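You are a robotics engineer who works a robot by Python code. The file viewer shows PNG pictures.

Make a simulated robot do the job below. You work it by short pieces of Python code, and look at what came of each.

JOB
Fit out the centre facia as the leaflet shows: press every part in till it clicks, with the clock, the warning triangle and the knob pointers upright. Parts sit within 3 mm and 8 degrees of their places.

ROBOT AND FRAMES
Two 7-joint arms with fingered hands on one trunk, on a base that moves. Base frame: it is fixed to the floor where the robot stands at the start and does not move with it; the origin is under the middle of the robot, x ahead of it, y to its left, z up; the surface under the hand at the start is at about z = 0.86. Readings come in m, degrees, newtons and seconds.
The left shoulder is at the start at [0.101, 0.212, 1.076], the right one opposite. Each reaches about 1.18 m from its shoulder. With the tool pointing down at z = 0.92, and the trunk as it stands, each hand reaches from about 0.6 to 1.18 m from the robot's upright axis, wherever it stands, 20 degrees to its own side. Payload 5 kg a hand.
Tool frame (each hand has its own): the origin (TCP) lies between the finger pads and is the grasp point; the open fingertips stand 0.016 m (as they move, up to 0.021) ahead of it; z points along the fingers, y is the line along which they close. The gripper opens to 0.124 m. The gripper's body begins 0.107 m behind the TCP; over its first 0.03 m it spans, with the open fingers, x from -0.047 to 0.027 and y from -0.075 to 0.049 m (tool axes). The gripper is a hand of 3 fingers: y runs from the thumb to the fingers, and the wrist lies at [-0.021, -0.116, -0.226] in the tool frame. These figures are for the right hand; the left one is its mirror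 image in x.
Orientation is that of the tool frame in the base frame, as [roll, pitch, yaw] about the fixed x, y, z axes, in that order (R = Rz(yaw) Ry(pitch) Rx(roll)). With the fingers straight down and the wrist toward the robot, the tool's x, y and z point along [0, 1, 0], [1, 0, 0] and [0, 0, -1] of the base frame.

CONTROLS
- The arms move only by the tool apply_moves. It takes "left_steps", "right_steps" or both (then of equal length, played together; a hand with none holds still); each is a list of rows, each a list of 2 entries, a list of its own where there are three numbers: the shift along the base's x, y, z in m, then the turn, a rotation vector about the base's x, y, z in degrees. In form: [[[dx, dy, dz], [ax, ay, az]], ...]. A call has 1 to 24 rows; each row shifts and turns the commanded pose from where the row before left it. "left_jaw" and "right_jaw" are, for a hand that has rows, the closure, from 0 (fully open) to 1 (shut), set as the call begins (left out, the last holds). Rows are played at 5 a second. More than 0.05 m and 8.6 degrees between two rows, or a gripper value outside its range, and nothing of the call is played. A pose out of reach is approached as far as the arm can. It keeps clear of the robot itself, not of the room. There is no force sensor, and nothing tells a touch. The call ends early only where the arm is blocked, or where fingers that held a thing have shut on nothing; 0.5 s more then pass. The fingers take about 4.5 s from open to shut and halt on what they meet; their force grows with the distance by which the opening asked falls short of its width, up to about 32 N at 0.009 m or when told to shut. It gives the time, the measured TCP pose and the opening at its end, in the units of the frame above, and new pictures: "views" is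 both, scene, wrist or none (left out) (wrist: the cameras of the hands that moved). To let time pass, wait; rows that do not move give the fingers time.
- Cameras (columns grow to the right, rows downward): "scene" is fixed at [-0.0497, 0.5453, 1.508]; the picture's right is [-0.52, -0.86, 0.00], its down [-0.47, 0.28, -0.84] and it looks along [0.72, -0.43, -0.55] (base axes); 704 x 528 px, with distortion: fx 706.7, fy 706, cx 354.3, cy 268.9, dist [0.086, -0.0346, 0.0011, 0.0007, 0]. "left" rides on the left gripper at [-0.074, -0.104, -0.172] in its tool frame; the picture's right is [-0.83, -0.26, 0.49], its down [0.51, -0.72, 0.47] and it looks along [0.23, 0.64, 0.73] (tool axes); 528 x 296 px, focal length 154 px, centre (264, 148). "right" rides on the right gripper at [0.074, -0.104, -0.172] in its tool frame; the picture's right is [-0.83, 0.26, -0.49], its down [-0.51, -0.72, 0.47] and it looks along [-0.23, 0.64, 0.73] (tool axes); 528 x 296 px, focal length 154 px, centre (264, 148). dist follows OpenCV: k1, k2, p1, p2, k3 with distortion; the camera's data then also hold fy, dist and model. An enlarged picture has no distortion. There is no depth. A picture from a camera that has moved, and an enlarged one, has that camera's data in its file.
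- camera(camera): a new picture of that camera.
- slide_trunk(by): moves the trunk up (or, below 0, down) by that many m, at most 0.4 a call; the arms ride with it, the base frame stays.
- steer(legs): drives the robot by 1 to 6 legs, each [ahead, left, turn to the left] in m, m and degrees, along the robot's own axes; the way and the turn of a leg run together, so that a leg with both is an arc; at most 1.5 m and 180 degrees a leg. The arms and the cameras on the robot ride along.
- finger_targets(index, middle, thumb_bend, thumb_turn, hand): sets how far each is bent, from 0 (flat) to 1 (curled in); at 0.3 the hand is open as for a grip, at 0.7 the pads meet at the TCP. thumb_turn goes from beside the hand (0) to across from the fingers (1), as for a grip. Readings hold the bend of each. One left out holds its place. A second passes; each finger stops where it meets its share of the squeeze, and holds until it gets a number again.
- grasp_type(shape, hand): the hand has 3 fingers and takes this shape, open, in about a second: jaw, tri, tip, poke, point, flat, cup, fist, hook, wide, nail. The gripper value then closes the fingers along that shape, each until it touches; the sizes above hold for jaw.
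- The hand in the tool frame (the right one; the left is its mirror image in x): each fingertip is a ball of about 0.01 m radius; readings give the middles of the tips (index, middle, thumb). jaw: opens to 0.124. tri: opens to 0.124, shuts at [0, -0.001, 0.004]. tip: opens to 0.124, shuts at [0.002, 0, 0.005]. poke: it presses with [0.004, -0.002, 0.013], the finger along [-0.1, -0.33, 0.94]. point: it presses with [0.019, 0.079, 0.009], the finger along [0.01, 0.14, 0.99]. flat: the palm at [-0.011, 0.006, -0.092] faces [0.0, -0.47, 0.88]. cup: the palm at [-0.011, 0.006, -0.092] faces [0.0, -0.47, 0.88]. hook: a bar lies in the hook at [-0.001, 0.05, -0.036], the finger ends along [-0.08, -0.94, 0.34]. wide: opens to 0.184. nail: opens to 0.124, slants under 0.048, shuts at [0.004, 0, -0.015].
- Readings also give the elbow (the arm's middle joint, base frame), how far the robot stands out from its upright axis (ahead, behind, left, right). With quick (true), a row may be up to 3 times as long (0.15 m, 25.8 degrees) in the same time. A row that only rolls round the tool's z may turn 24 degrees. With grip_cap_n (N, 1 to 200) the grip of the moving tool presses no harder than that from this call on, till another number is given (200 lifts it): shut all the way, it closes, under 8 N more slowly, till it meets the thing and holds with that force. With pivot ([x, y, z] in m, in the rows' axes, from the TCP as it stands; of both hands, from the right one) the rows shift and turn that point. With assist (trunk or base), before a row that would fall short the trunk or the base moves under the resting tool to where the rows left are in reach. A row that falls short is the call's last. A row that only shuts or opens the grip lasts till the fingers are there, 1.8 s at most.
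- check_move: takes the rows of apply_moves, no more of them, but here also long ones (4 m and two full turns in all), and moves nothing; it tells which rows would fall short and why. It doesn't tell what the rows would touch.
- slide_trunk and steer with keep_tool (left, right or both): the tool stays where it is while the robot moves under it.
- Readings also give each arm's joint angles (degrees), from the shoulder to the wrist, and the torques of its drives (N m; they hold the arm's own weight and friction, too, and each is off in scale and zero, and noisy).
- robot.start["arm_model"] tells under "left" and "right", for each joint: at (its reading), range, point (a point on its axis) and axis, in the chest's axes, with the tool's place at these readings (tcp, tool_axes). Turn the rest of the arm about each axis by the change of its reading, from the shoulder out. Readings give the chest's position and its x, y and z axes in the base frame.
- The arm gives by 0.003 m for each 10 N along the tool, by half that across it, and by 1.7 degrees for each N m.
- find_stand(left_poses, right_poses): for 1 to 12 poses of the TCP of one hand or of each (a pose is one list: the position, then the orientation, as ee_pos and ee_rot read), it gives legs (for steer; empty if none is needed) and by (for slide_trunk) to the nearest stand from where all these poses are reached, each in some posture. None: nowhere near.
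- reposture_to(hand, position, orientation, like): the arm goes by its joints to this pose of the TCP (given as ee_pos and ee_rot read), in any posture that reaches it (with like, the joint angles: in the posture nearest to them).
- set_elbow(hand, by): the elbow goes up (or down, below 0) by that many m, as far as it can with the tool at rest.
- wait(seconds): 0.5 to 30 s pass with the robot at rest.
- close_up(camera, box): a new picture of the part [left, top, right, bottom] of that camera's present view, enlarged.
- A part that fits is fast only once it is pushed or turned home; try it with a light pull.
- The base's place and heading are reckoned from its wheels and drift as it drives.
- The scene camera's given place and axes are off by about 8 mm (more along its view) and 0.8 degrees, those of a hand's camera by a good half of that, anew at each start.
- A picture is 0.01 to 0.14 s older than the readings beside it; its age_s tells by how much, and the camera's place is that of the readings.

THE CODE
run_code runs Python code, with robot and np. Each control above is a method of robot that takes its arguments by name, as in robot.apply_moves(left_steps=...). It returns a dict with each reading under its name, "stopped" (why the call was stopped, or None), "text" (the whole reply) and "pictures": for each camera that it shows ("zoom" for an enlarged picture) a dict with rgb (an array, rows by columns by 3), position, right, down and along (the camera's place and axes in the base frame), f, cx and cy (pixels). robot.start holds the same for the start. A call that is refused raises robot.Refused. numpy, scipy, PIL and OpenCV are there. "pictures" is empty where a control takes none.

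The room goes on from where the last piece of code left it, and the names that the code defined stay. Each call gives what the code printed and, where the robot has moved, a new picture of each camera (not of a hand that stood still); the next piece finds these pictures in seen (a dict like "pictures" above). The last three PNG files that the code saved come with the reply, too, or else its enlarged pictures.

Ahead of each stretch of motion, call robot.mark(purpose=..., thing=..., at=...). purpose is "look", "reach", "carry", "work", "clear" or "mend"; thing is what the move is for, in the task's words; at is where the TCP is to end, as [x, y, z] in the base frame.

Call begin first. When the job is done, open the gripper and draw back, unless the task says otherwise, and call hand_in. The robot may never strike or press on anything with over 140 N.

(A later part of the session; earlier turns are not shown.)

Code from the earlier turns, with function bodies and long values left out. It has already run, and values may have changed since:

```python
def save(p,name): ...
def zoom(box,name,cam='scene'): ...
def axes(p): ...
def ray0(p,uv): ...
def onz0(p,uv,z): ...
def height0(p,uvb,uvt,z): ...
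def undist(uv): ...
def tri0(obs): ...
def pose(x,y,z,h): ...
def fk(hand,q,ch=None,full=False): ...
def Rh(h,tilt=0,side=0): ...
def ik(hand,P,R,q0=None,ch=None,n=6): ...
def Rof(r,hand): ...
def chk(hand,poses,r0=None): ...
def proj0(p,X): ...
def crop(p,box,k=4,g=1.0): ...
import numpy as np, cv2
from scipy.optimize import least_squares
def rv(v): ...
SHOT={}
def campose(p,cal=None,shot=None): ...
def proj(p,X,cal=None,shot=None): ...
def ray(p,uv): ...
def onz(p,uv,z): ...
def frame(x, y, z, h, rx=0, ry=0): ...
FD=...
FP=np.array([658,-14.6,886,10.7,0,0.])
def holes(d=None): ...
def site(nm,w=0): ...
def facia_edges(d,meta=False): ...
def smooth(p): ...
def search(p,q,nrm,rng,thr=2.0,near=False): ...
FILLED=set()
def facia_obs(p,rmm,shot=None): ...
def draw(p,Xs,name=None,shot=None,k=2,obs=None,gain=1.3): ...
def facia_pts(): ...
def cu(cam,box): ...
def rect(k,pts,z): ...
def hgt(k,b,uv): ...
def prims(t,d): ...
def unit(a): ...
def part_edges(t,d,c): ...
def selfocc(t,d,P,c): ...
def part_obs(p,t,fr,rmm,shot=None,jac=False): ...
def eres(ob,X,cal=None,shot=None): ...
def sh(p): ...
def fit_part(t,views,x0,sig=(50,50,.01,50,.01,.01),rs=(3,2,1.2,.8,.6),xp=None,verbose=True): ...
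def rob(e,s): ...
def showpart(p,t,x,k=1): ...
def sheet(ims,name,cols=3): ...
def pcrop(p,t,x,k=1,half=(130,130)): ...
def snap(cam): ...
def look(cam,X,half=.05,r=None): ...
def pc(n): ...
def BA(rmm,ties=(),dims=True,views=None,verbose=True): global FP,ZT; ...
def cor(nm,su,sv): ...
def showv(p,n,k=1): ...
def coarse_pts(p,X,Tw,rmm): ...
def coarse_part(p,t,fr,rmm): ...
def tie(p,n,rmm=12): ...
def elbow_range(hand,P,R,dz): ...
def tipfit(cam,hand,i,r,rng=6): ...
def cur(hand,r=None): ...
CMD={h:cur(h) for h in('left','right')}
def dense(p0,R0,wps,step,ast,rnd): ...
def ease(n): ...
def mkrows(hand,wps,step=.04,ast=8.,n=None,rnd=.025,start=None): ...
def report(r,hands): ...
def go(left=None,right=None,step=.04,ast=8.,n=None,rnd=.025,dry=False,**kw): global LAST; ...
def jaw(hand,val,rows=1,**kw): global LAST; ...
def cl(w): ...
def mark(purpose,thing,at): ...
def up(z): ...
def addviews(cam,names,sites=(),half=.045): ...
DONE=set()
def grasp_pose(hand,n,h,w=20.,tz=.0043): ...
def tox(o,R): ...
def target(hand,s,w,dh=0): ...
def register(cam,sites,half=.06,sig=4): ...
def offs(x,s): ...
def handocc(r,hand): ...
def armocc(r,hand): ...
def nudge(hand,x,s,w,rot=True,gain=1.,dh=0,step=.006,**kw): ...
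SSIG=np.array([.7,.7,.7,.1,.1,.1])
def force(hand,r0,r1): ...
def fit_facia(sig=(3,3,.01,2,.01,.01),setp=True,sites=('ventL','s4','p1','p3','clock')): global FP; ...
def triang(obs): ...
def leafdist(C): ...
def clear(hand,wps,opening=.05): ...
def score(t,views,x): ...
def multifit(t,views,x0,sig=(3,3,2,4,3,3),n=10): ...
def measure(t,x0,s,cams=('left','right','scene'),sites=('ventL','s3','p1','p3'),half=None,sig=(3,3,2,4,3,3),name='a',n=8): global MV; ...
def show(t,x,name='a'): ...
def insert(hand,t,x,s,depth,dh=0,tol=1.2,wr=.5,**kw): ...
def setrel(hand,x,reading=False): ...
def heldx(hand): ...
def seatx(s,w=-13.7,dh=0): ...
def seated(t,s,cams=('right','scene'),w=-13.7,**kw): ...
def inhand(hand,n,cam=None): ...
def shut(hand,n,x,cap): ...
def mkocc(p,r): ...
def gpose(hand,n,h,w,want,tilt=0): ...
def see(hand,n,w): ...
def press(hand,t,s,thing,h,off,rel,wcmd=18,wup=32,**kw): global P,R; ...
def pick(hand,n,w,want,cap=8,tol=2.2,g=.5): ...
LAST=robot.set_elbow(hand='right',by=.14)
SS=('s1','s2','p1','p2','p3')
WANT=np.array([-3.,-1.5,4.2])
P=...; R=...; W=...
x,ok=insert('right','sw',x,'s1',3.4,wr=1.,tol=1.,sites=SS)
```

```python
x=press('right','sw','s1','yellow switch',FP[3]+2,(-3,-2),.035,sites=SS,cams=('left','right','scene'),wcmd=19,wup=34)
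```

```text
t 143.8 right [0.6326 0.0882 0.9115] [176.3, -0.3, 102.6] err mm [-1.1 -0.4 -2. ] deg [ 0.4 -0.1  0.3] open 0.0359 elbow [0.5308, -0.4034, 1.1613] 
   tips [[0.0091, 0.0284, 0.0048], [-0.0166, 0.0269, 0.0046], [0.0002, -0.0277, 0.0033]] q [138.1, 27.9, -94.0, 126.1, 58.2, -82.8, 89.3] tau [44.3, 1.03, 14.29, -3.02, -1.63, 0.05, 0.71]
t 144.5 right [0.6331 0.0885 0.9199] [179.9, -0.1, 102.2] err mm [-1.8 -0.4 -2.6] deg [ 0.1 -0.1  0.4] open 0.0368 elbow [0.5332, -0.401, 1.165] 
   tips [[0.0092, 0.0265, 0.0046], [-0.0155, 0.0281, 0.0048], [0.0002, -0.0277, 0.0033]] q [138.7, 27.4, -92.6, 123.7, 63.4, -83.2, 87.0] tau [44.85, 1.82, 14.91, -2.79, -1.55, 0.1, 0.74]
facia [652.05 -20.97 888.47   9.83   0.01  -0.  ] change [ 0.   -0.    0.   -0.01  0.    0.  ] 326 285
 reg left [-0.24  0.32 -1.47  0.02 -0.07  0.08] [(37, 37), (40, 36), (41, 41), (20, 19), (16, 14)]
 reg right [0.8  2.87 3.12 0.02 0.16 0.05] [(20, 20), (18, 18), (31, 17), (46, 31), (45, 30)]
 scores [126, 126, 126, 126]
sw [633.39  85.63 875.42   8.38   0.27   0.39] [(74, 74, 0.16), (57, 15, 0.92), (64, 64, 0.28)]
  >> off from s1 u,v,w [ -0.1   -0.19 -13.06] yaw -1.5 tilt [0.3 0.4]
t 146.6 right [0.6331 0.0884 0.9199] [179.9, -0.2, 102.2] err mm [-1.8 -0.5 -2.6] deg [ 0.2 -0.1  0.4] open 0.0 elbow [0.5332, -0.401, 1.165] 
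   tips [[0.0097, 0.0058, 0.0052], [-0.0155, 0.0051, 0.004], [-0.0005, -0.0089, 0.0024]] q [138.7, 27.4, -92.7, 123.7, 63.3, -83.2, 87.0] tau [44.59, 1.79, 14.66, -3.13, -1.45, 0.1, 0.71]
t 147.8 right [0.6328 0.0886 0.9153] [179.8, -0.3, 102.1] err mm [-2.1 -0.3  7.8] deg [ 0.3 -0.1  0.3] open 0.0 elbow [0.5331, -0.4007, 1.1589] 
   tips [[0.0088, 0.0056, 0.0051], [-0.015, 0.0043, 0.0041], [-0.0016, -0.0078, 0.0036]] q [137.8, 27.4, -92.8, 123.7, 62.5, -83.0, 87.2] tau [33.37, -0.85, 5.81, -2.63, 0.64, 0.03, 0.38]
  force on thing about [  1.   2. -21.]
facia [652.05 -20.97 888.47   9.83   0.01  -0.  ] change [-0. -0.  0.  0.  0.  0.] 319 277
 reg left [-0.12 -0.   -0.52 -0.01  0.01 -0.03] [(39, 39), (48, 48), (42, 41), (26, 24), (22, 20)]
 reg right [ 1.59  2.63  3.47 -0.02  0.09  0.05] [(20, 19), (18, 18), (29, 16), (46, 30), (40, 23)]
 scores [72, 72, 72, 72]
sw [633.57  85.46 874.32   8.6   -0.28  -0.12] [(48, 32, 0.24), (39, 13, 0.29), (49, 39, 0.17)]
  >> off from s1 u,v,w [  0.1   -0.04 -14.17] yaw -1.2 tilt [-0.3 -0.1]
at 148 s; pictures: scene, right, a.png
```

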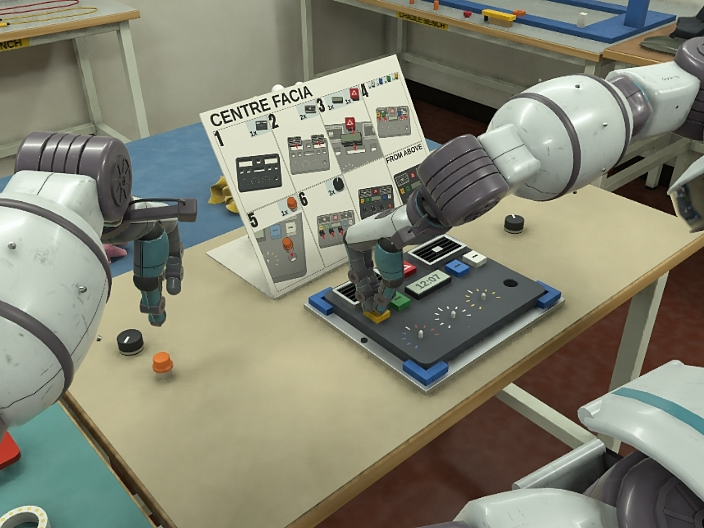

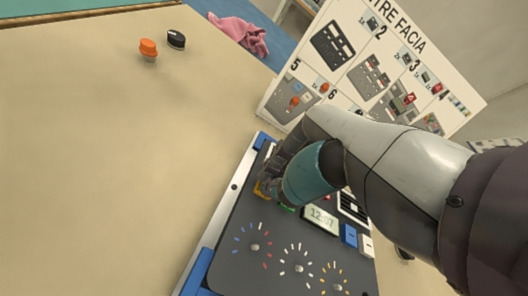

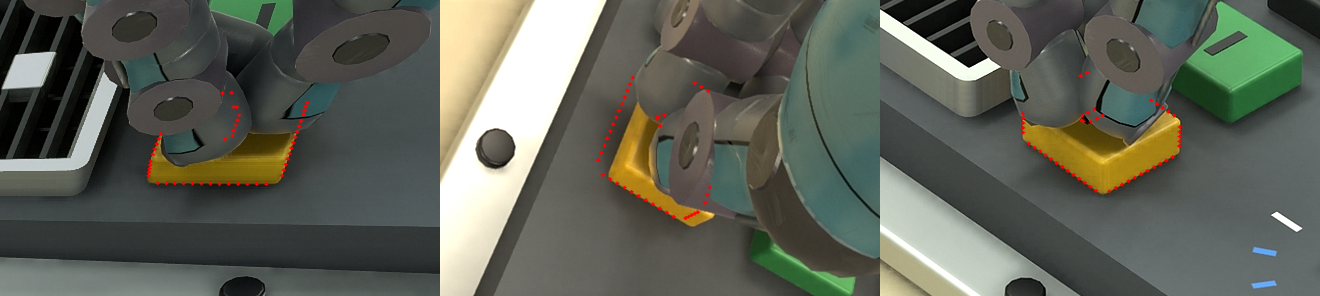

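```python
KK=facia_edges(FD,True)[3]
def register(cam,sites,half=.06,sig=2):
    w=snap(cam); vs=[p for p in(look(cam,site(s),half) for s in sites) if p is not None]; FILLED.clear(); FILLED.update(DONE)
    if cam=='scene' or not vs: return vs
    x=np.zeros(6); X=facia_pts()
    for r in(3.5,2.,1.2,.7):
        obs=[facia_obs(p,r,x) for p in vs]
        if r>1.5:
            for o in obs:
                k=KK[o['I']]!=2
                for a in('I','Q','N'): o[a]=o[a][k]
        obs=[o for o in obs if len(o['I'])]
        if not obs: return vs
        x=least_squares(lambda x:np.concatenate([rob(eres(o,X[o['I']],None,x),r*(2 if r>3 else .8)) for o in obs]+[x/SSIG/sig]),x).x
    SHOT[w['shot']]=x; print(' reg',cam,x.round(2),[(len(e),int((abs(e)<.7).sum())) for o in obs for e in[eres(o,X[o['I']],None,x)]]); return vs
mark('clear','yellow switch',P+up(.042))
go(right=[(P+up(.042),R)],step=.015)
WANT=np.array([3.5,1.,4.2]); G,Rg=gpose('left','li',-15,27.3,WANT,1.5)
WL=[(G+up(.055),Rg),(G+up(.03),Rg)]; WR=[(P+[.01,-.05,.07],R),([.73,-.35,1.0],Rh(10))]
clear('left',WL); clear('right',WR); go(WL+[(G,Rg)],WR,dry=True)
mark('reach','orange lighter',G)
go(WL,WR,step=.035,right_jaw=cl(.048))
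fit_facia(sites=('ventL','s4','p1','p3','li'))
SS=('s1','p1','p2','p3','li')
for s in('s1','s2','s3','s4'): seated('sw',s,cams=('left','right','scene'),sites=SS,name='b')
see('left','li',27.3);
```

```text
t 148.7 right [0.6352 0.0903 0.9293] [179.8, -0.2, 102.1] err mm [ 0.3  1.4 -1.2] deg [ 0.2 -0.2  0.3] open 0.0 elbow [0.5332, -0.3997, 1.1707] 
   tips [[0.0088, 0.0056, 0.0051], [-0.015, 0.0043, 0.0041], [0.0002, -0.0076, 0.0033]] q [139.7, 27.3, -92.4, 123.4, 64.4, -83.2, 86.8] tau [44.82, 1.84, 14.43, -2.81, -1.5, 0.04, 0.76]
clearance {'hand-leaf': 0.175, 'other arm': 0.143, 'cam-leaf': 0.307, 'arm-leaf': 0.326, 'arm-table': 0.181}
clearance {'hand-leaf': 0.131, 'other arm': 0.172, 'cam-leaf': 0.338, 'arm-leaf': 0.328, 'arm-table': 0.226}
14 every row is in reach
left fingertips at the last pose, as now bent (base frame): [[0.732, 0.363, 0.887], [0.738, 0.387, 0.887], [0.676, 0.388, 0.886]]
right fingertips at the last pose, as now bent (base frame): [[0.732, -0.341, 0.994], [0.735, -0.364, 0.995], [0.72, -0.352, 0.996]]
t 152.2 left [0.707  0.3785 0.9209] [178.8, 0.3, 75.0] err mm [ 1.4 -0.2 -1.5] deg [-0.2  0.4 -0. ] open 0.039 elbow [0.2246, 0.6718, 1.1059] 
   tips [[-0.0082, 0.03, 0.0048], [0.0158, 0.0286, 0.005], [0.0004, -0.0307, 0.0034]] q [143.4, 78.7, -100.0, 116.6, 79.7, -59.3, 26.8] tau [22.48, -12.31, 23.88, -3.78, -0.68, 1.58, -0.52]
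t 152.2 right [ 0.7287 -0.3512  0.9978] [-179.9, -0.3, 100.2] err mm [-1.3 -1.2 -2.2] deg [0.3 0.2 0.2] open 0.0473 elbow [0.2754, -0.6567, 1.1213] 
   tips [[0.0085, 0.0347, 0.0044], [-0.0156, 0.0334, 0.0045], [0.0002, -0.035, 0.0048]] q [140.7, 72.1, -87.8, 113.0, 80.8, -71.0, 33.2] tau [33.43, -8.28, 15.54, -2.61, -0.57, 0.88, 0.62]
facia [652.05 -20.98 888.47   9.83   0.01  -0.  ] change [ 0.   -0.01  0.    0.   -0.   -0.  ] 386 344
 reg right [ 0.15 -0.15  0.17  0.    0.06  0.01] [(60, 60)]
 scores [107, 107, 107, 107]
sw [633.48  85.65 874.33   8.96   0.32   0.11] [(60, 58, 0.26), (74, 74, 0.24)]
  >> off from s1 u,v,w [ -0.12  -0.1  -14.16] yaw -0.9 tilt [0.3 0.1]
 reg right [ 0.16 -0.15  0.17  0.    0.06  0.01] [(60, 60)]
 scores [79, 78, 78, 78]
sw [640.61  44.22 874.34   9.9    0.15   0.28] [(30, 26, 0.3), (74, 74, 0.31)]
  >> off from s2 u,v,w [ -0.12  -0.14 -14.13] yaw 0.1 tilt [0.1 0.3]
 reg right [ 0.14 -0.16  0.18  0.    0.06  0.01] [(60, 60)]
 scores [127, 127, 127, 127]
sw [663.24 -86.02 874.15   9.15   0.15   0.2 ] [(74, 74, 0.17), (74, 74, 0.23)]
  >> off from s3 u,v,w [ -0.08  -0.08 -14.31] yaw -0.7 tilt [0.1 0.2]
 reg right [ 0.16 -0.16  0.17  0.01  0.05  0.01] [(60, 60)]
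 scores [127, 127, 127, 127]
sw [ 670.36 -127.26  874.24   10.11    0.63    0.24] [(74, 74, 0.16), (74, 74, 0.24)]
  >> off from s4 u,v,w [ -0.27  -0.11 -14.21] yaw 0.3 tilt [0.6 0.2]
 scores [60, 60, 60, 60]
li [707.37 381.77 860.82 -21.36   0.    -0.02] [(75, 66, 0.1)]
grip point in tool [ 3.4 -1.2 32.7]
at 152 s; pictures: scene, right, left, b.png, c.png
```

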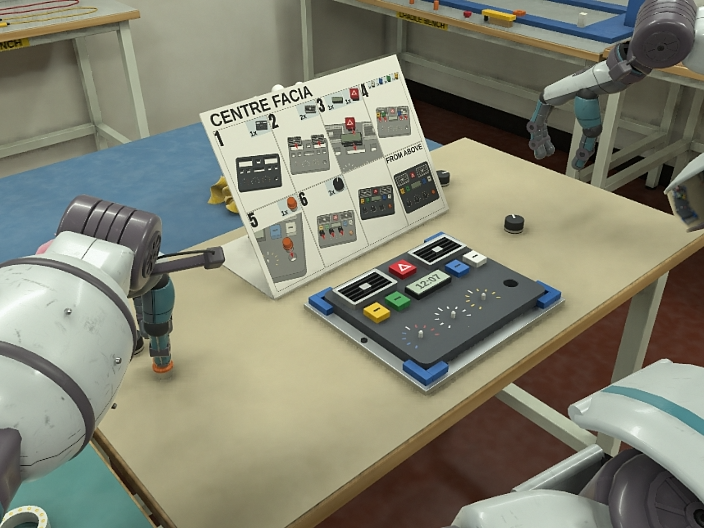

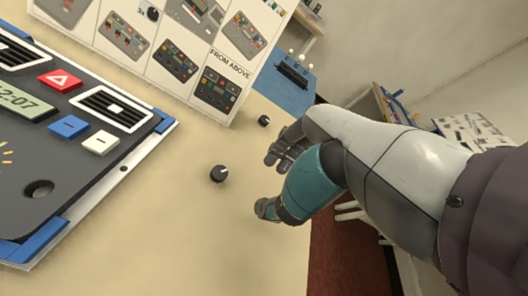

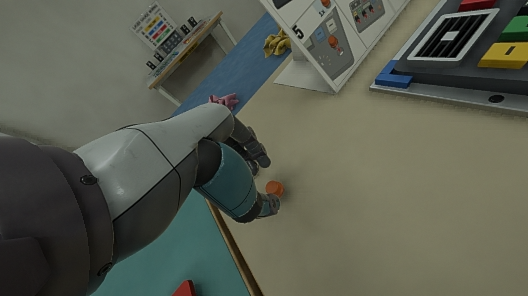

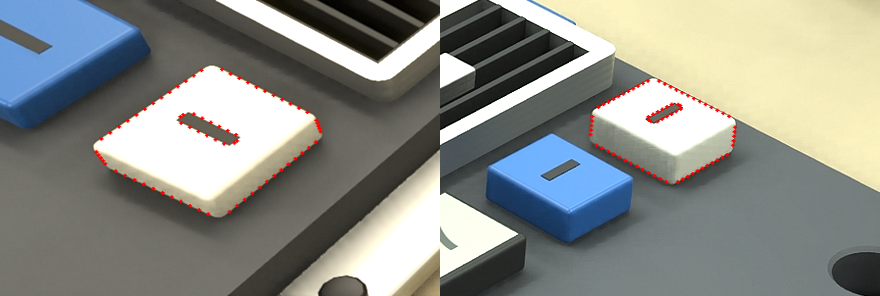

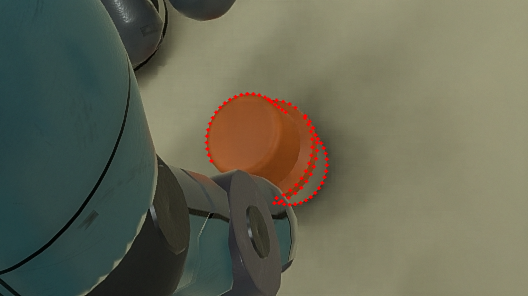

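```python
x,ok=pick('left','li',27.3,WANT,cap=12,g=.7)
snap('scene'); sheet([look('scene',pc('li'),.03)['rgb']],'c')
```

```text
scores [60, 60, 60, 60]
li [707.36 381.77 860.83 -21.36   0.    -0.02] [(75, 66, 0.11)]
grip point in tool [ 3.4 -1.2 32.7]
move [ -1.    0.2 -28.6]
t 153.3 left [0.7056 0.3798 0.893 ] [178.7, 0.1, 75.0] err mm [ 1.   0.9 -0.8] deg [-0.   0.2 -0. ] open 0.039 elbow [0.2237, 0.675, 1.0993] 
   tips [[-0.0082, 0.03, 0.0048], [0.0158, 0.0286, 0.005], [0.0004, -0.0307, 0.0034]] q [140.7, 79.2, -100.6, 117.3, 77.3, -56.8, 27.6] tau [22.2, -9.85, 24.45, -2.41, -0.85, 1.78, -0.28]
 scores [71, 71, 71, 71]
li [708.49 382.35 860.82 -21.4    0.    -0.01] [(79, 78, 0.12)]
grip point in tool [3.2 2.  4.9]
t 155.0 left [0.7056 0.3797 0.8929] [178.9, 0.2, 75.0] err mm [ 1.   0.8 -0.9] deg [-0.1  0.4 -0. ] open 0.0128 elbow [0.2237, 0.675, 1.0993] 
   tips [[-0.0096, 0.0148, 0.0049], [0.0154, 0.0163, 0.0051], [0.0001, -0.0157, 0.0033]] q [140.7, 79.2, -100.6, 117.3, 77.3, -56.8, 27.6] tau [21.95, -8.48, 25.12, -2.21, -0.77, 1.7, -0.43]
 scores [32, 31, 31, 31, 31, 31, 31, 31]
li [707.43 383.11 860.98 -21.95   0.32   0.93] [(53, 37, 0.17)]
in hand [ 3.9  0.3 31.9]
at 155 s; pictures: scene, left, a.png, c.png
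```

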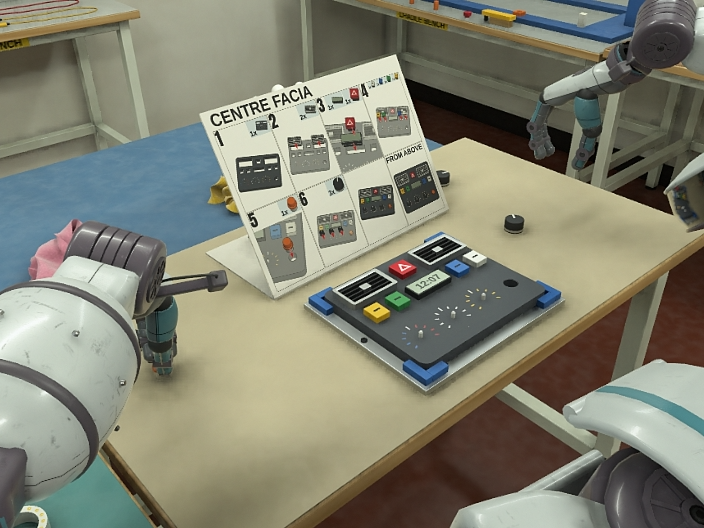

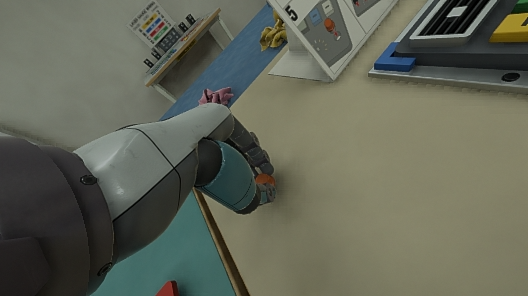

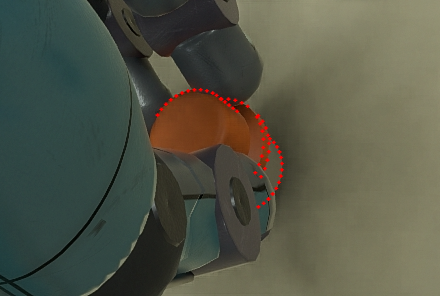

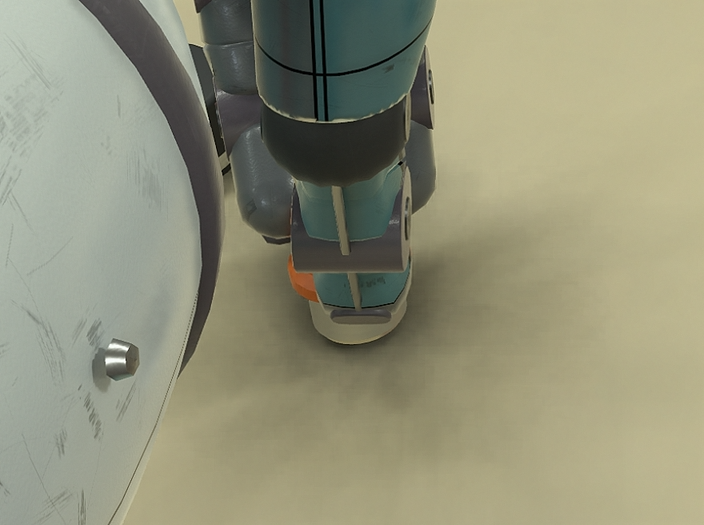

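```python
x[3]=-15+5; x[4:]=0; setrel('left',x,True)
P,R=target('left','li',8); T0,R0=CMD['left']
W=[(T0+up(.06),R0),(P+[0,.02,.028],R),(P,R)]
clear('left',W,.02); go(W,dry=True)
mark('carry','orange lighter',target('left','li',-13)[0])
go(W,step=.035)
SS=('s4','p1','p2','p3','li'); SG=(3,3,2,.01,3,3)
x=measure('li',heldx('left'),'li',sites=SS,sig=SG); setrel('left',x)
```

```text
in hand [ 3.9  0.3 31.9]
clearance {'hand-leaf': 0.118, 'other arm': 0.1, 'cam-leaf': 0.297, 'arm-leaf': 0.293, 'arm-table': 0.166}
17 every row is in reach
left fingertips at the last pose, as now bent (base frame): [[0.611, -0.148, 0.923], [0.609, -0.123, 0.923], [0.579, -0.141, 0.924]]
t 159.4 left [ 0.594  -0.1408  0.9284] [178.9, -0.1, 94.7] err mm [-0.3 -0.5  0. ] deg [ 0.3  0.  -0.1] open 0.0114 elbow [0.5471, 0.3022, 1.2273] 
   tips [[-0.0096, 0.0148, 0.0049], [0.0166, 0.0142, 0.0042], [0.0001, -0.0157, 0.0033]] q [146.1, 15.0, -97.0, 121.9, 69.5, -92.5, 111.8] tau [30.27, 3.59, 22.14, -6.54, -2.12, -0.18, -0.49]
 reg left [ 0.18 -0.81  0.05  0.01 -0.04  0.01] [(28, 26), (63, 63), (63, 63), (51, 49), (33, 28)]
 reg right [ 0.04 -0.18  0.3   0.03  0.05 -0.02] [(21, 21), (43, 36)]
 scores [119, 119, 119, 119, 119, 119, 119, 119]
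li [ 595.25 -136.5   897.54    9.83    0.81    1.72] [(52, 33, 0.25), (65, 42, 0.26), (90, 72, 0.26)]
  >> off from li u,v,w [0.04 0.33 9.1 ] yaw 0.0 tilt [0.8 1.7]
in hand [ 3.9  0.6 30.8]
at 159 s; pictures: scene, left, a.png
```

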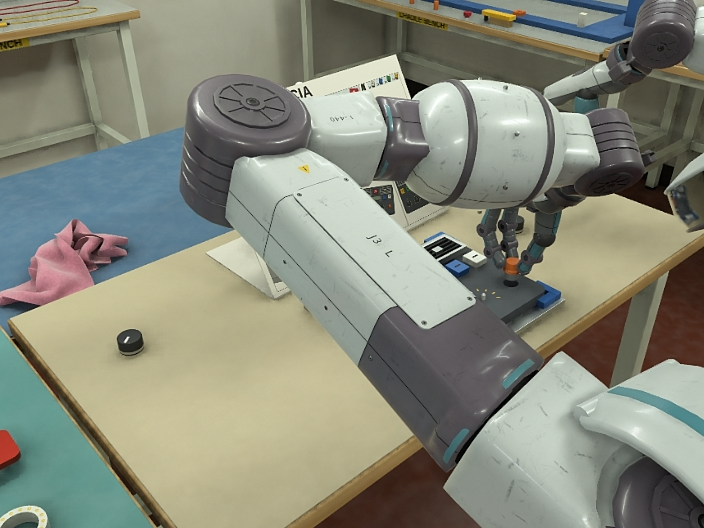

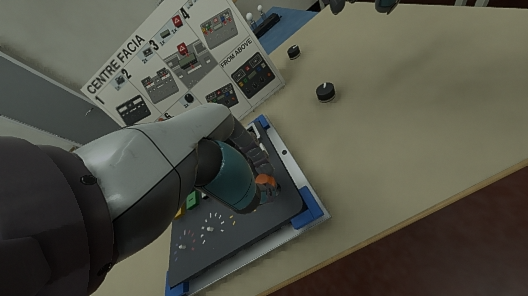

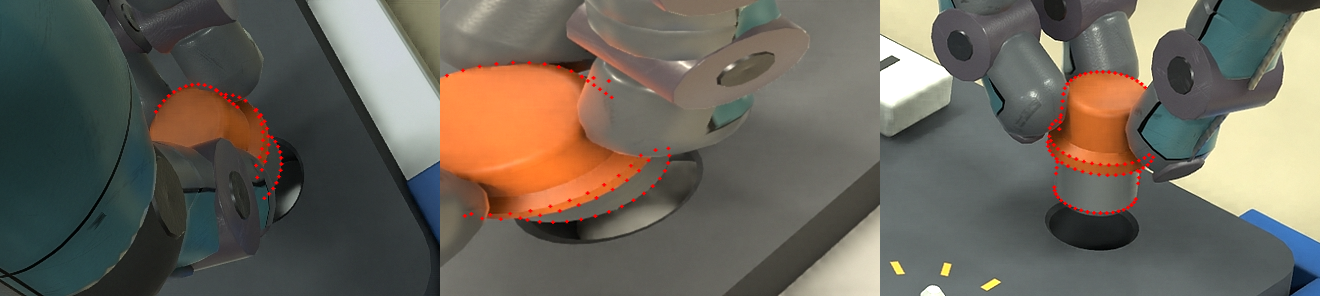

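```python
x,ok=insert('left','li',x,'li',11,wr=1.,tol=1.1,sites=SS,sig=SG)
sheet([MV[-1]['rgb']],'b')
```

```text
t 160.2 left [ 0.5939 -0.1379  0.9198] [177.5, 1.3, 94.8] err mm [ 0.8  2.  -0.5] deg [-0.2  0.2 -0. ] open 0.0114 elbow [0.5484, 0.3045, 1.2208] 
   tips [[-0.0096, 0.0148, 0.0049], [0.0166, 0.0142, 0.0042], [0.0001, -0.0157, 0.0033]] q [145.4, 15.3, -97.8, 123.5, 66.7, -92.3, 113.9] tau [32.27, 2.02, 22.04, -6.04, -2.1, -0.34, -0.38]
 reg left [ 0.34 -0.4  -1.1  -0.08 -0.02 -0.  ] [(30, 26), (58, 58), (57, 57), (47, 42), (28, 22)]
 reg right [ 0.26 -0.25  0.37  0.02  0.04  0.01] [(21, 18), (43, 28)]
 scores [119, 119, 119, 119]
li [ 595.12 -136.46  888.27    9.83   -0.45    0.3 ] [(58, 33, 0.46), (69, 50, 0.33), (86, 69, 0.22)]
  >> off from li u,v,w [-0.02  0.21 -0.17] yaw 0.0 tilt [-0.4  0.3]
in hand [ 3.9  0.8 32. ]
t 161.3 left [ 0.5937 -0.1389  0.9077] [177.5, 1.3, 94.8] err mm [ 0.8  1.1 -1.8] deg [-0.2  0.2 -0. ] open 0.0114 elbow [0.5518, 0.3026, 1.2149] 
   tips [[-0.0096, 0.0148, 0.0049], [0.0166, 0.0142, 0.0042], [0.0001, -0.0157, 0.0033]] q [144.6, 15.2, -98.5, 123.7, 65.7, -92.2, 114.4] tau [31.92, 2.0, 21.86, -5.88, -2.06, -0.41, -0.29]
 reg left [ 1.12 -0.66 -0.18 -0.03 -0.03  0.03] [(26, 25), (52, 52), (51, 51), (42, 35), (25, 20)]
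 reg right [-0.3   0.85 -0.51 -0.06 -0.07 -0.08] [(22, 20), (28, 24)]
 scores [71, 52, 52, 51]
li [ 594.57 -136.33  877.49    9.83   -0.68    1.15] [(40, 29, 0.32), (53, 14, 0.9), (60, 46, 0.16)]
  >> off from li u,v,w [ -0.24  -0.31 -10.95] yaw 0.0 tilt [-0.7  1.2]
in hand [ 4.1  0.4 31.9]
at 161 s; pictures: scene, left, a.png, b.png
```

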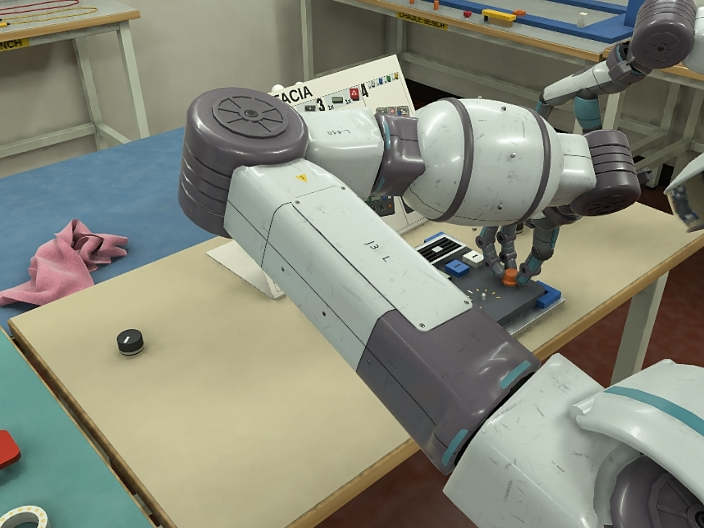

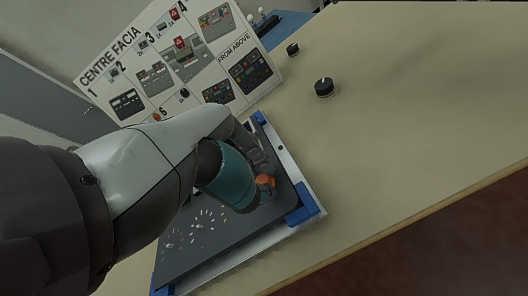

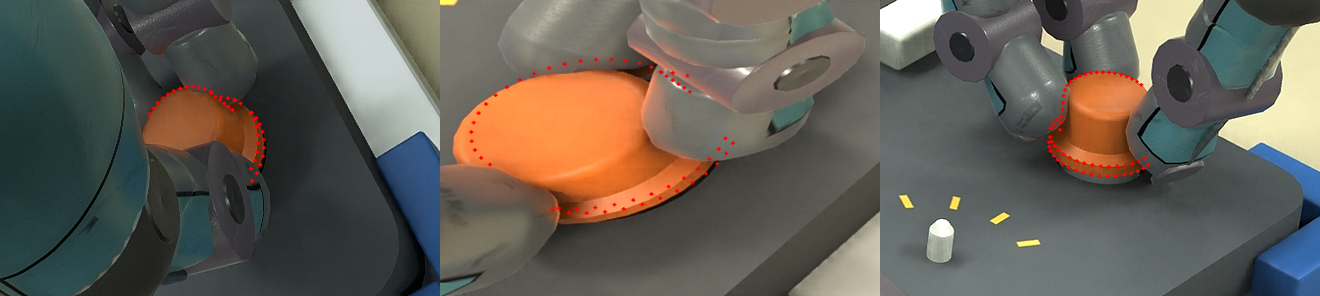

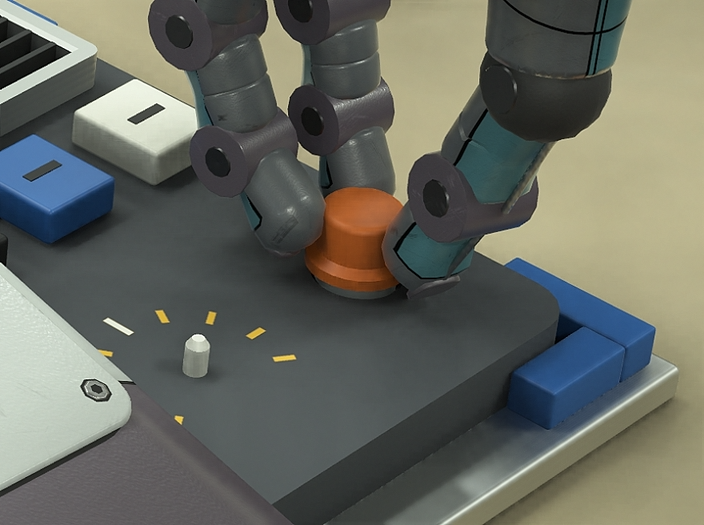

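```python
P0,R0=CMD['left']; r0=LAST
mark('work','orange lighter',P0-up(.0035))
go([(P0-up(.0098),R0)],step=.004,left_jaw=1,grip_cap_n=16); force('left',r0,LAST); DONE.add('li')
x=measure('li',seatx('li'),'li',cams=('left','scene'),sites=SS,sig=(.4,.4,2,.01,.7,.7),n=4)
sheet([MV[-1]['rgb']],'b')
```

```text
t 162.1 left [ 0.5939 -0.1396  0.9055] [177.2, 1.3, 94.7] err mm [1.  0.4 5.8] deg [-0.1 -0.1 -0.1] open 0.011 elbow [0.553, 0.3026, 1.2106] 
   tips [[-0.0072, 0.0139, 0.0051], [0.0166, 0.0142, 0.0042], [-0.0003, -0.0169, 0.0036]] q [144.1, 15.1, -98.7, 123.8, 64.8, -92.2, 114.6] tau [25.98, 2.29, 13.6, -3.03, 0.81, -0.37, -0.7]
  force on thing about [ -3.   4. -14.]
 reg left [ 0.84 -1.02 -0.99 -0.03 -0.06  0.04] [(24, 24), (51, 51), (52, 52), (33, 33), (18, 18)]
 scores [64, 64, 64, 64]
li [ 594.87 -136.54  874.15    9.83   -0.23   -0.05] [(39, 27, 0.22), (62, 48, 0.15)]
  >> off from li u,v,w [  0.02  -0.05 -14.29] yaw 0.0 tilt [-0.2 -0.1]
at 162 s; pictures: scene, left, a.png, b.png
```

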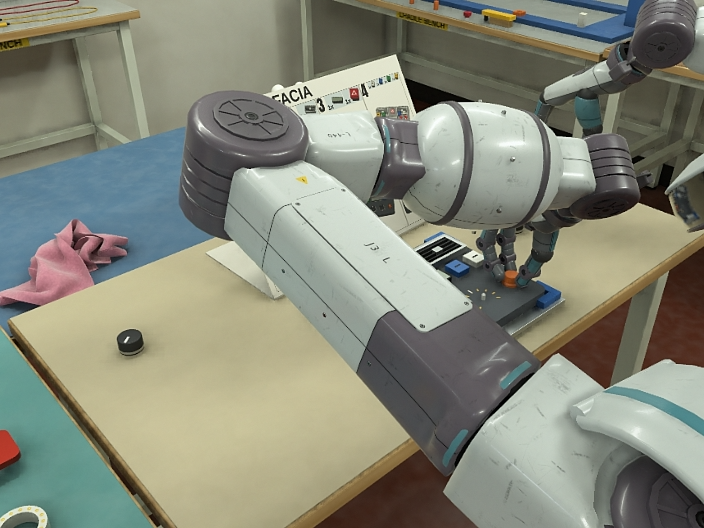

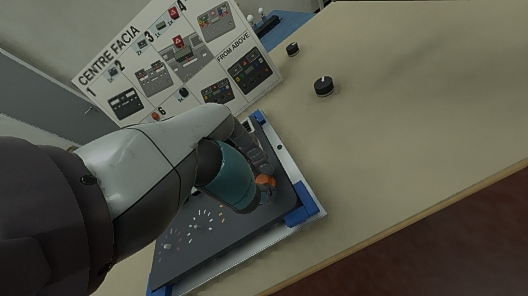

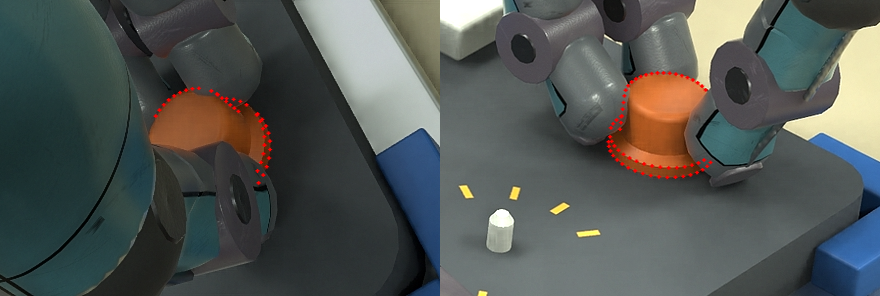

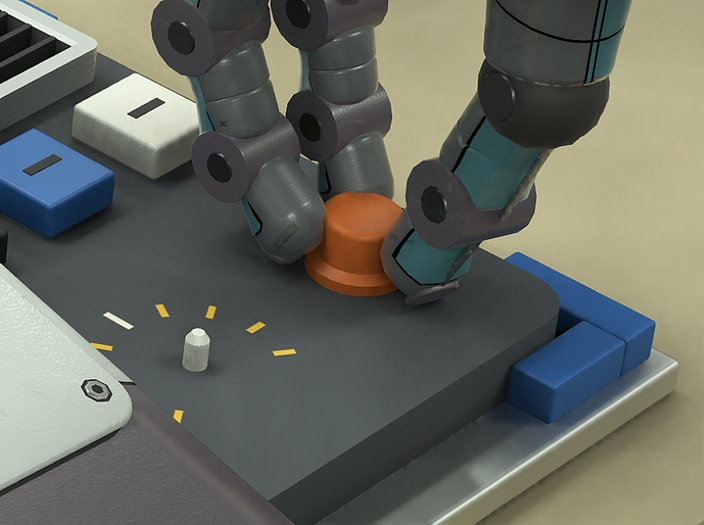

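```python
go([(P0-up(.0005),R0)],step=.004,left_jaw=1,grip_cap_n=4); force('left',r0,LAST)
x=measure('li',seatx('li'),'li',cams=('scene',),sites=SS,sig=(.2,.2,3,.01,.7,.7),n=4)
F1=fit_facia(sig=(.3,.3,2,.2,1,1),setp=False,sites=('s4','p3','li'))
o,Rf=frame(*F1); print('lighter in the facia frame',((x[:3]/1000-o)@Rf*1000).round(2))
sheet([MV[-1]['rgb']],'b')
```

```text
t 163.3 left [ 0.5943 -0.1402  0.907 ] [177.6, 1.1, 94.7] err mm [ 1.4 -0.2 -2. ] deg [ 0.   0.4 -0.1] open 0.0104 elbow [0.5535, 0.3037, 1.2163] 
   tips [[-0.009, 0.0147, 0.0053], [0.0166, 0.0142, 0.0042], [-0.0008, -0.0183, 0.004]] q [144.8, 15.2, -98.8, 123.8, 65.7, -91.8, 114.6] tau [33.29, 4.12, 22.08, -5.95, -1.88, -1.17, -0.59]
  force on thing about [-1.  4.  3.]
 scores [46, 46, 46, 46]
li [ 594.83 -136.59  874.22    9.83    0.21   -0.19] [(67, 51, 0.1)]
  >> off from li u,v,w [  0.06  -0.09 -14.22] yaw 0.0 tilt [ 0.2 -0.2]
facia [651.92 -21.07 888.45   9.82  -0.03  -0.02] change [-0.13 -0.09 -0.02 -0.01 -0.04 -0.01] 83 60
lighter in the facia frame [104.09 -75.95 -14.28]
at 163 s; pictures: scene, a.png, b.png
```

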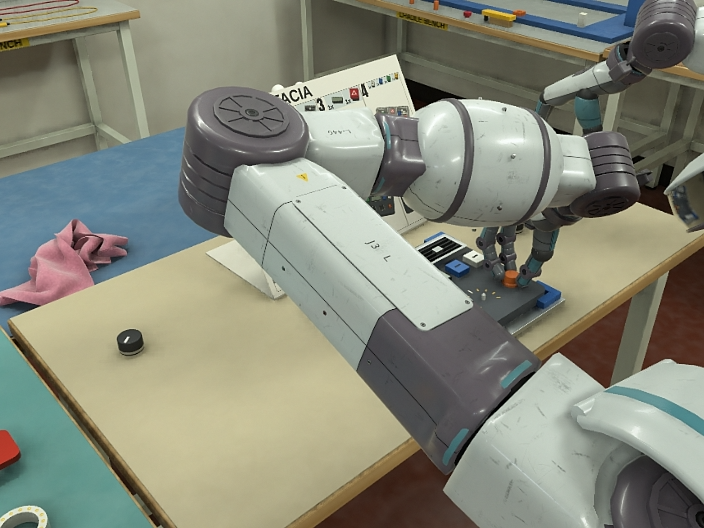

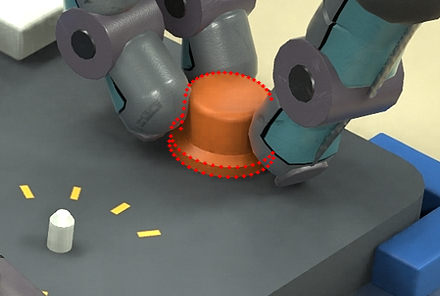

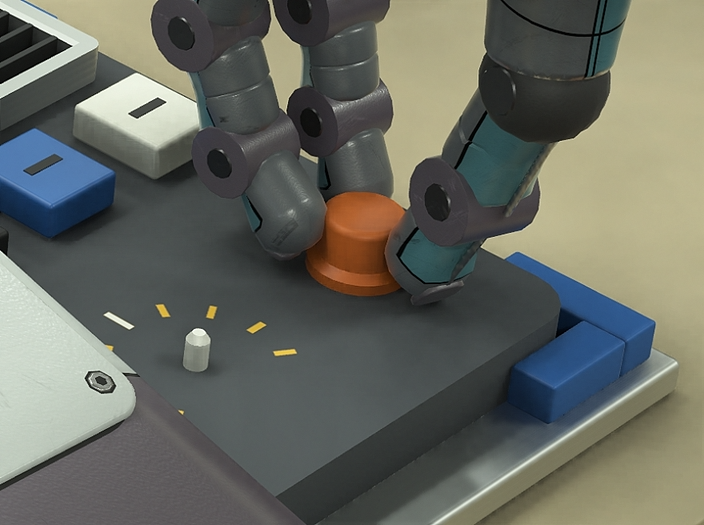

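```python
mark('clear','orange lighter',P0+up(.04))
jaw('left',cl(.03),grip_cap_n=12)
WANT=np.array([3.7,.5,4.2]); G,Rg=gpose('left','k1',50,15,WANT,1.5)
WL=[(P0+up(.045),R0),([.66,.2,.955],Rh(30)),(G+up(.065),Rg),(G+up(.032),Rg)]
clear('left',WL+[(G,Rg)]); go(WL+[(G,Rg)],dry=True)
mark('reach','first knob',G)
go(WL,step=.035,left_jaw=cl(.048))
fit_facia(sites=('ventL','s4','p1','p3','li'))
measure('li',seatx('li'),'li',cams=('scene',),sites=SS,sig=(.2,.2,3,.01,.7,.7),n=4,name='b')
see('left','k1',15);
```

```text
t 164.7 left [ 0.5933 -0.1387  0.9095] [177.6, 1.2, 94.8] err mm [0.4 1.3 0.5] deg [-0.1  0.3 -0. ] open 0.0285 elbow [0.5531, 0.3004, 1.2171] 
   tips [[-0.008, 0.0251, 0.0053], [0.0158, 0.0252, 0.005], [-0.0002, -0.0259, 0.0039]] q [144.9, 15.2, -98.7, 123.8, 65.8, -91.9, 114.6] tau [31.88, 1.45, 22.33, -6.59, -2.13, -0.37, -0.41]
clearance {'hand-leaf': 0.112, 'other arm': 0.103, 'cam-leaf': 0.096, 'arm-leaf': 0.172, 'arm-table': 0.181}
20 every row is in reach
left fingertips at the last pose, as now bent (base frame): [[0.812, 0.415, 0.875], [0.794, 0.43, 0.875], [0.773, 0.381, 0.875]]
t 169.3 left [0.7895 0.3993 0.9117] [178.9, -0.2, 139.5] err mm [-0.2 -0.1 -0.4] deg [-0.2  0.4 -0.5] open 0.0435 elbow [0.3606, 0.6069, 1.1564] 
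   tips [[-0.0083, 0.0341, 0.0049], [0.0163, 0.0337, 0.0051], [0.0002, -0.034, 0.0041]] q [147.5, 59.9, -108.5, 106.7, 61.6, -90.2, 95.5] tau [29.54, -11.08, 24.27, -2.85, -2.1, 0.2, -0.5]
facia [651.87 -21.   888.47   9.74   0.01  -0.  ] change [-0.18 -0.02  0.   -0.09  0.   -0.  ] 286 247
 scores [71, 71, 71, 71]
li [ 594.53 -136.46  874.29    9.74   -0.05   -0.17] [(78, 76, 0.07)]
  >> off from li u,v,w [  0.01  -0.02 -14.15] yaw 0.0 tilt [-0.  -0.2]
 scores [67, 67, 67, 67]
knob [787.8  402.74 861.21 141.15  -0.01   0.  ] [(80, 73, 0.13)]
grip point in tool [ 3.4  0.8 35.5]
at 169 s; pictures: scene, left, b.png, c.png
```

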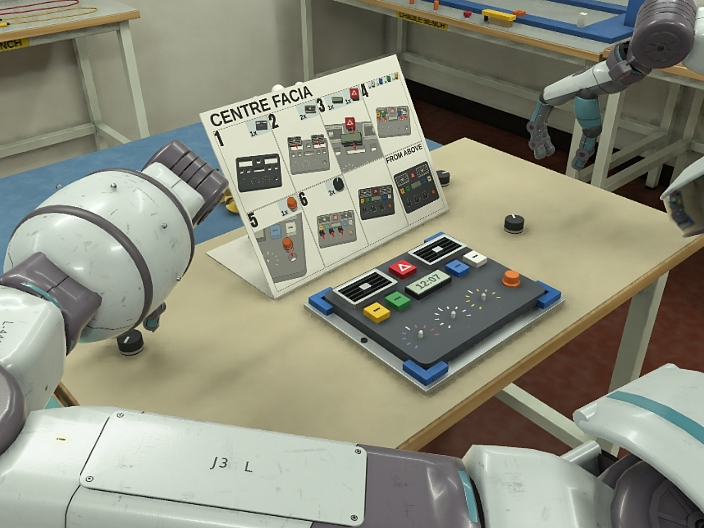

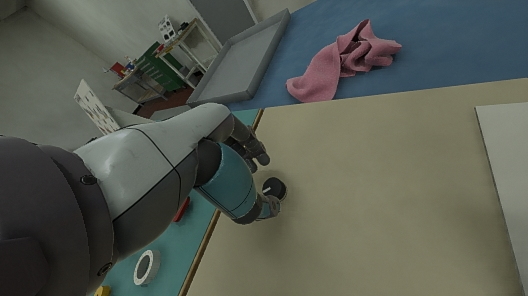

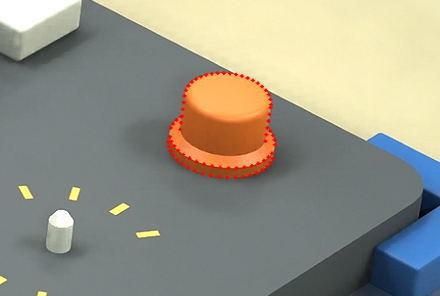

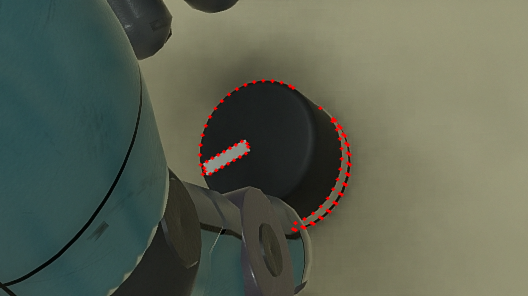

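```python
x,ok=pick('left','k1',15,WANT,cap=14)
if ok:
    P,R=target('left','p1',18); T0,R0=CMD['left']
    W=[(T0+up(.06),R0),(P+[.005,.01,.022],R),(P,R)]
    clear('left',W,.03); go(W+[(target('left','p1',-7))],dry=True)
```

```text
scores [67, 67, 67, 67]
knob [787.8  402.74 861.21 141.15  -0.01   0.  ] [(80, 73, 0.13)]
grip point in tool [ 3.4  0.8 35.5]
move [  0.5   0.3 -31.3]
t 170.4 left [0.7887 0.3991 0.8794] [178.9, -0.1, 140.0] err mm [-1.4 -0.6 -1.4] deg [-0.2  0.3  0. ] open 0.0435 elbow [0.3619, 0.6115, 1.1393] 
   tips [[-0.0083, 0.0341, 0.0049], [0.0163, 0.0337, 0.0051], [0.0002, -0.034, 0.0041]] q [144.7, 59.9, -108.8, 107.1, 59.5, -88.9, 97.6] tau [31.33, -10.07, 24.75, -4.55, -2.07, 0.17, -0.34]
 scores [53, 53, 53, 53]
knob [787.66 402.97 860.71 141.27  -0.    -0.  ] [(75, 59, 0.14)]
grip point in tool [3.3 2.2 3.7]
t 171.9 left [0.7886 0.3991 0.8796] [178.9, -0.1, 140.0] err mm [-1.5 -0.6 -1.2] deg [-0.2  0.3  0. ] open 0.0241 elbow [0.3619, 0.6115, 1.1393] 
   tips [[-0.0073, 0.0217, 0.0044], [0.0157, 0.0226, 0.0055], [-0.0004, -0.023, 0.0042]] q [144.7, 59.9, -108.8, 107.1, 59.5, -88.9, 97.6] tau [31.01, -10.08, 24.26, -5.08, -2.1, 0.1, -0.46]
 scores [36, 36, 36, 36, 36, 36, 36, 36]
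knob [787.86 404.06 860.87 140.29  -0.17   0.58] [(49, 41, 0.16)]
in hand [ 3.7  3.  18.8]
clearance {'hand-leaf': 0.104, 'other arm': 0.314, 'cam-leaf': 0.096, 'arm-leaf': 0.172, 'arm-table': 0.182}
21 every row is in reach
left fingertips at the last pose, as now bent (base frame): [[0.553, 0.04, 0.896], [0.577, 0.043, 0.896], [0.553, 0.086, 0.895]]
at 172 s; pictures: scene, left, c.png, a.png
```

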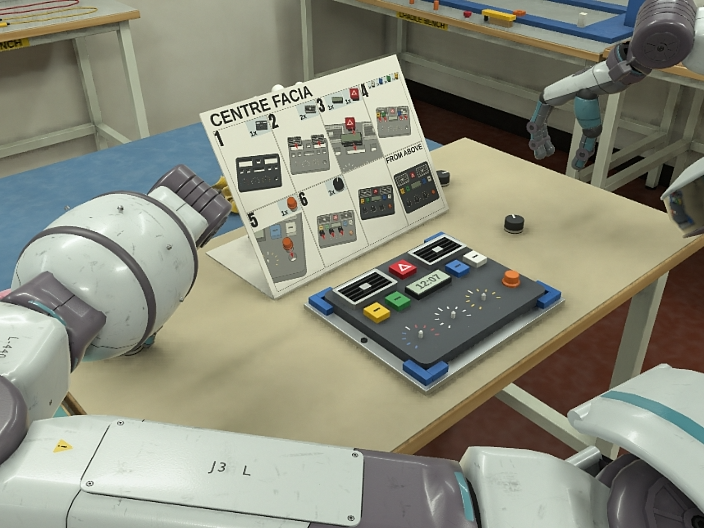

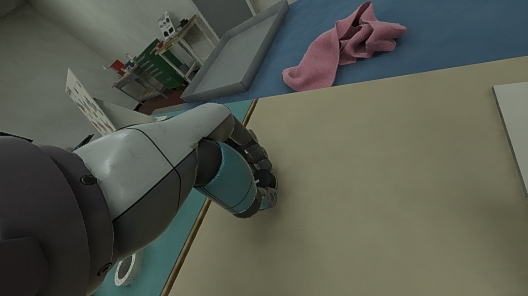

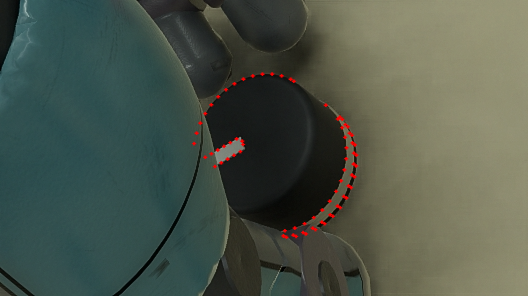

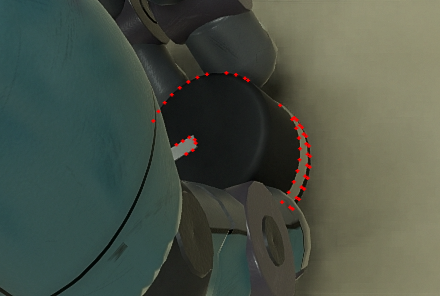

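```python
mark('carry','first knob',target('left','p1',1)[0])
go(W,step=.035)
SS=('s1','p1','p2','p3','li')
x=measure('knob',heldx('left'),'p1',sites=SS,cams=('left','scene'),sig=(3,3,2,4,1.5,1.5)); setrel('left',x)
sheet([MV[-1]['rgb']],'b')
```

```text
t 176.6 left [0.5561 0.0619 0.9244] [178.5, 0.1, 9.3] err mm [-0.6 -0.8 -0.8] deg [ 0.1 -0.1 -0.2] open 0.0233 elbow [0.3841, 0.5918, 1.1451] 
   tips [[-0.0073, 0.0217, 0.0044], [0.0156, 0.0224, 0.0047], [-0.0004, -0.023, 0.0042]] q [142.8, 56.9, -97.6, 128.9, 107.9, -51.3, -12.0] tau [27.19, -5.98, 21.56, -4.67, 0.38, 1.84, -0.46]
 reg left [-0.29  0.2   0.76 -0.04 -0.09 -0.04] [(28, 28), (20, 19), (23, 22), (34, 33), (26, 25)]
 scores [89, 89, 89, 89, 89, 89, 89, 71]
knob [559.52  61.18 905.56  10.07   0.02  -0.21] [(49, 42, 0.19), (74, 59, 0.23)]
  >> off from p1 u,v,w [-1.52 -1.08 17.08] yaw 0.3 tilt [ 0.  -0.2]
in hand [ 2.6  1.4 19.7]
at 177 s; pictures: scene, left, a.png, b.png
```

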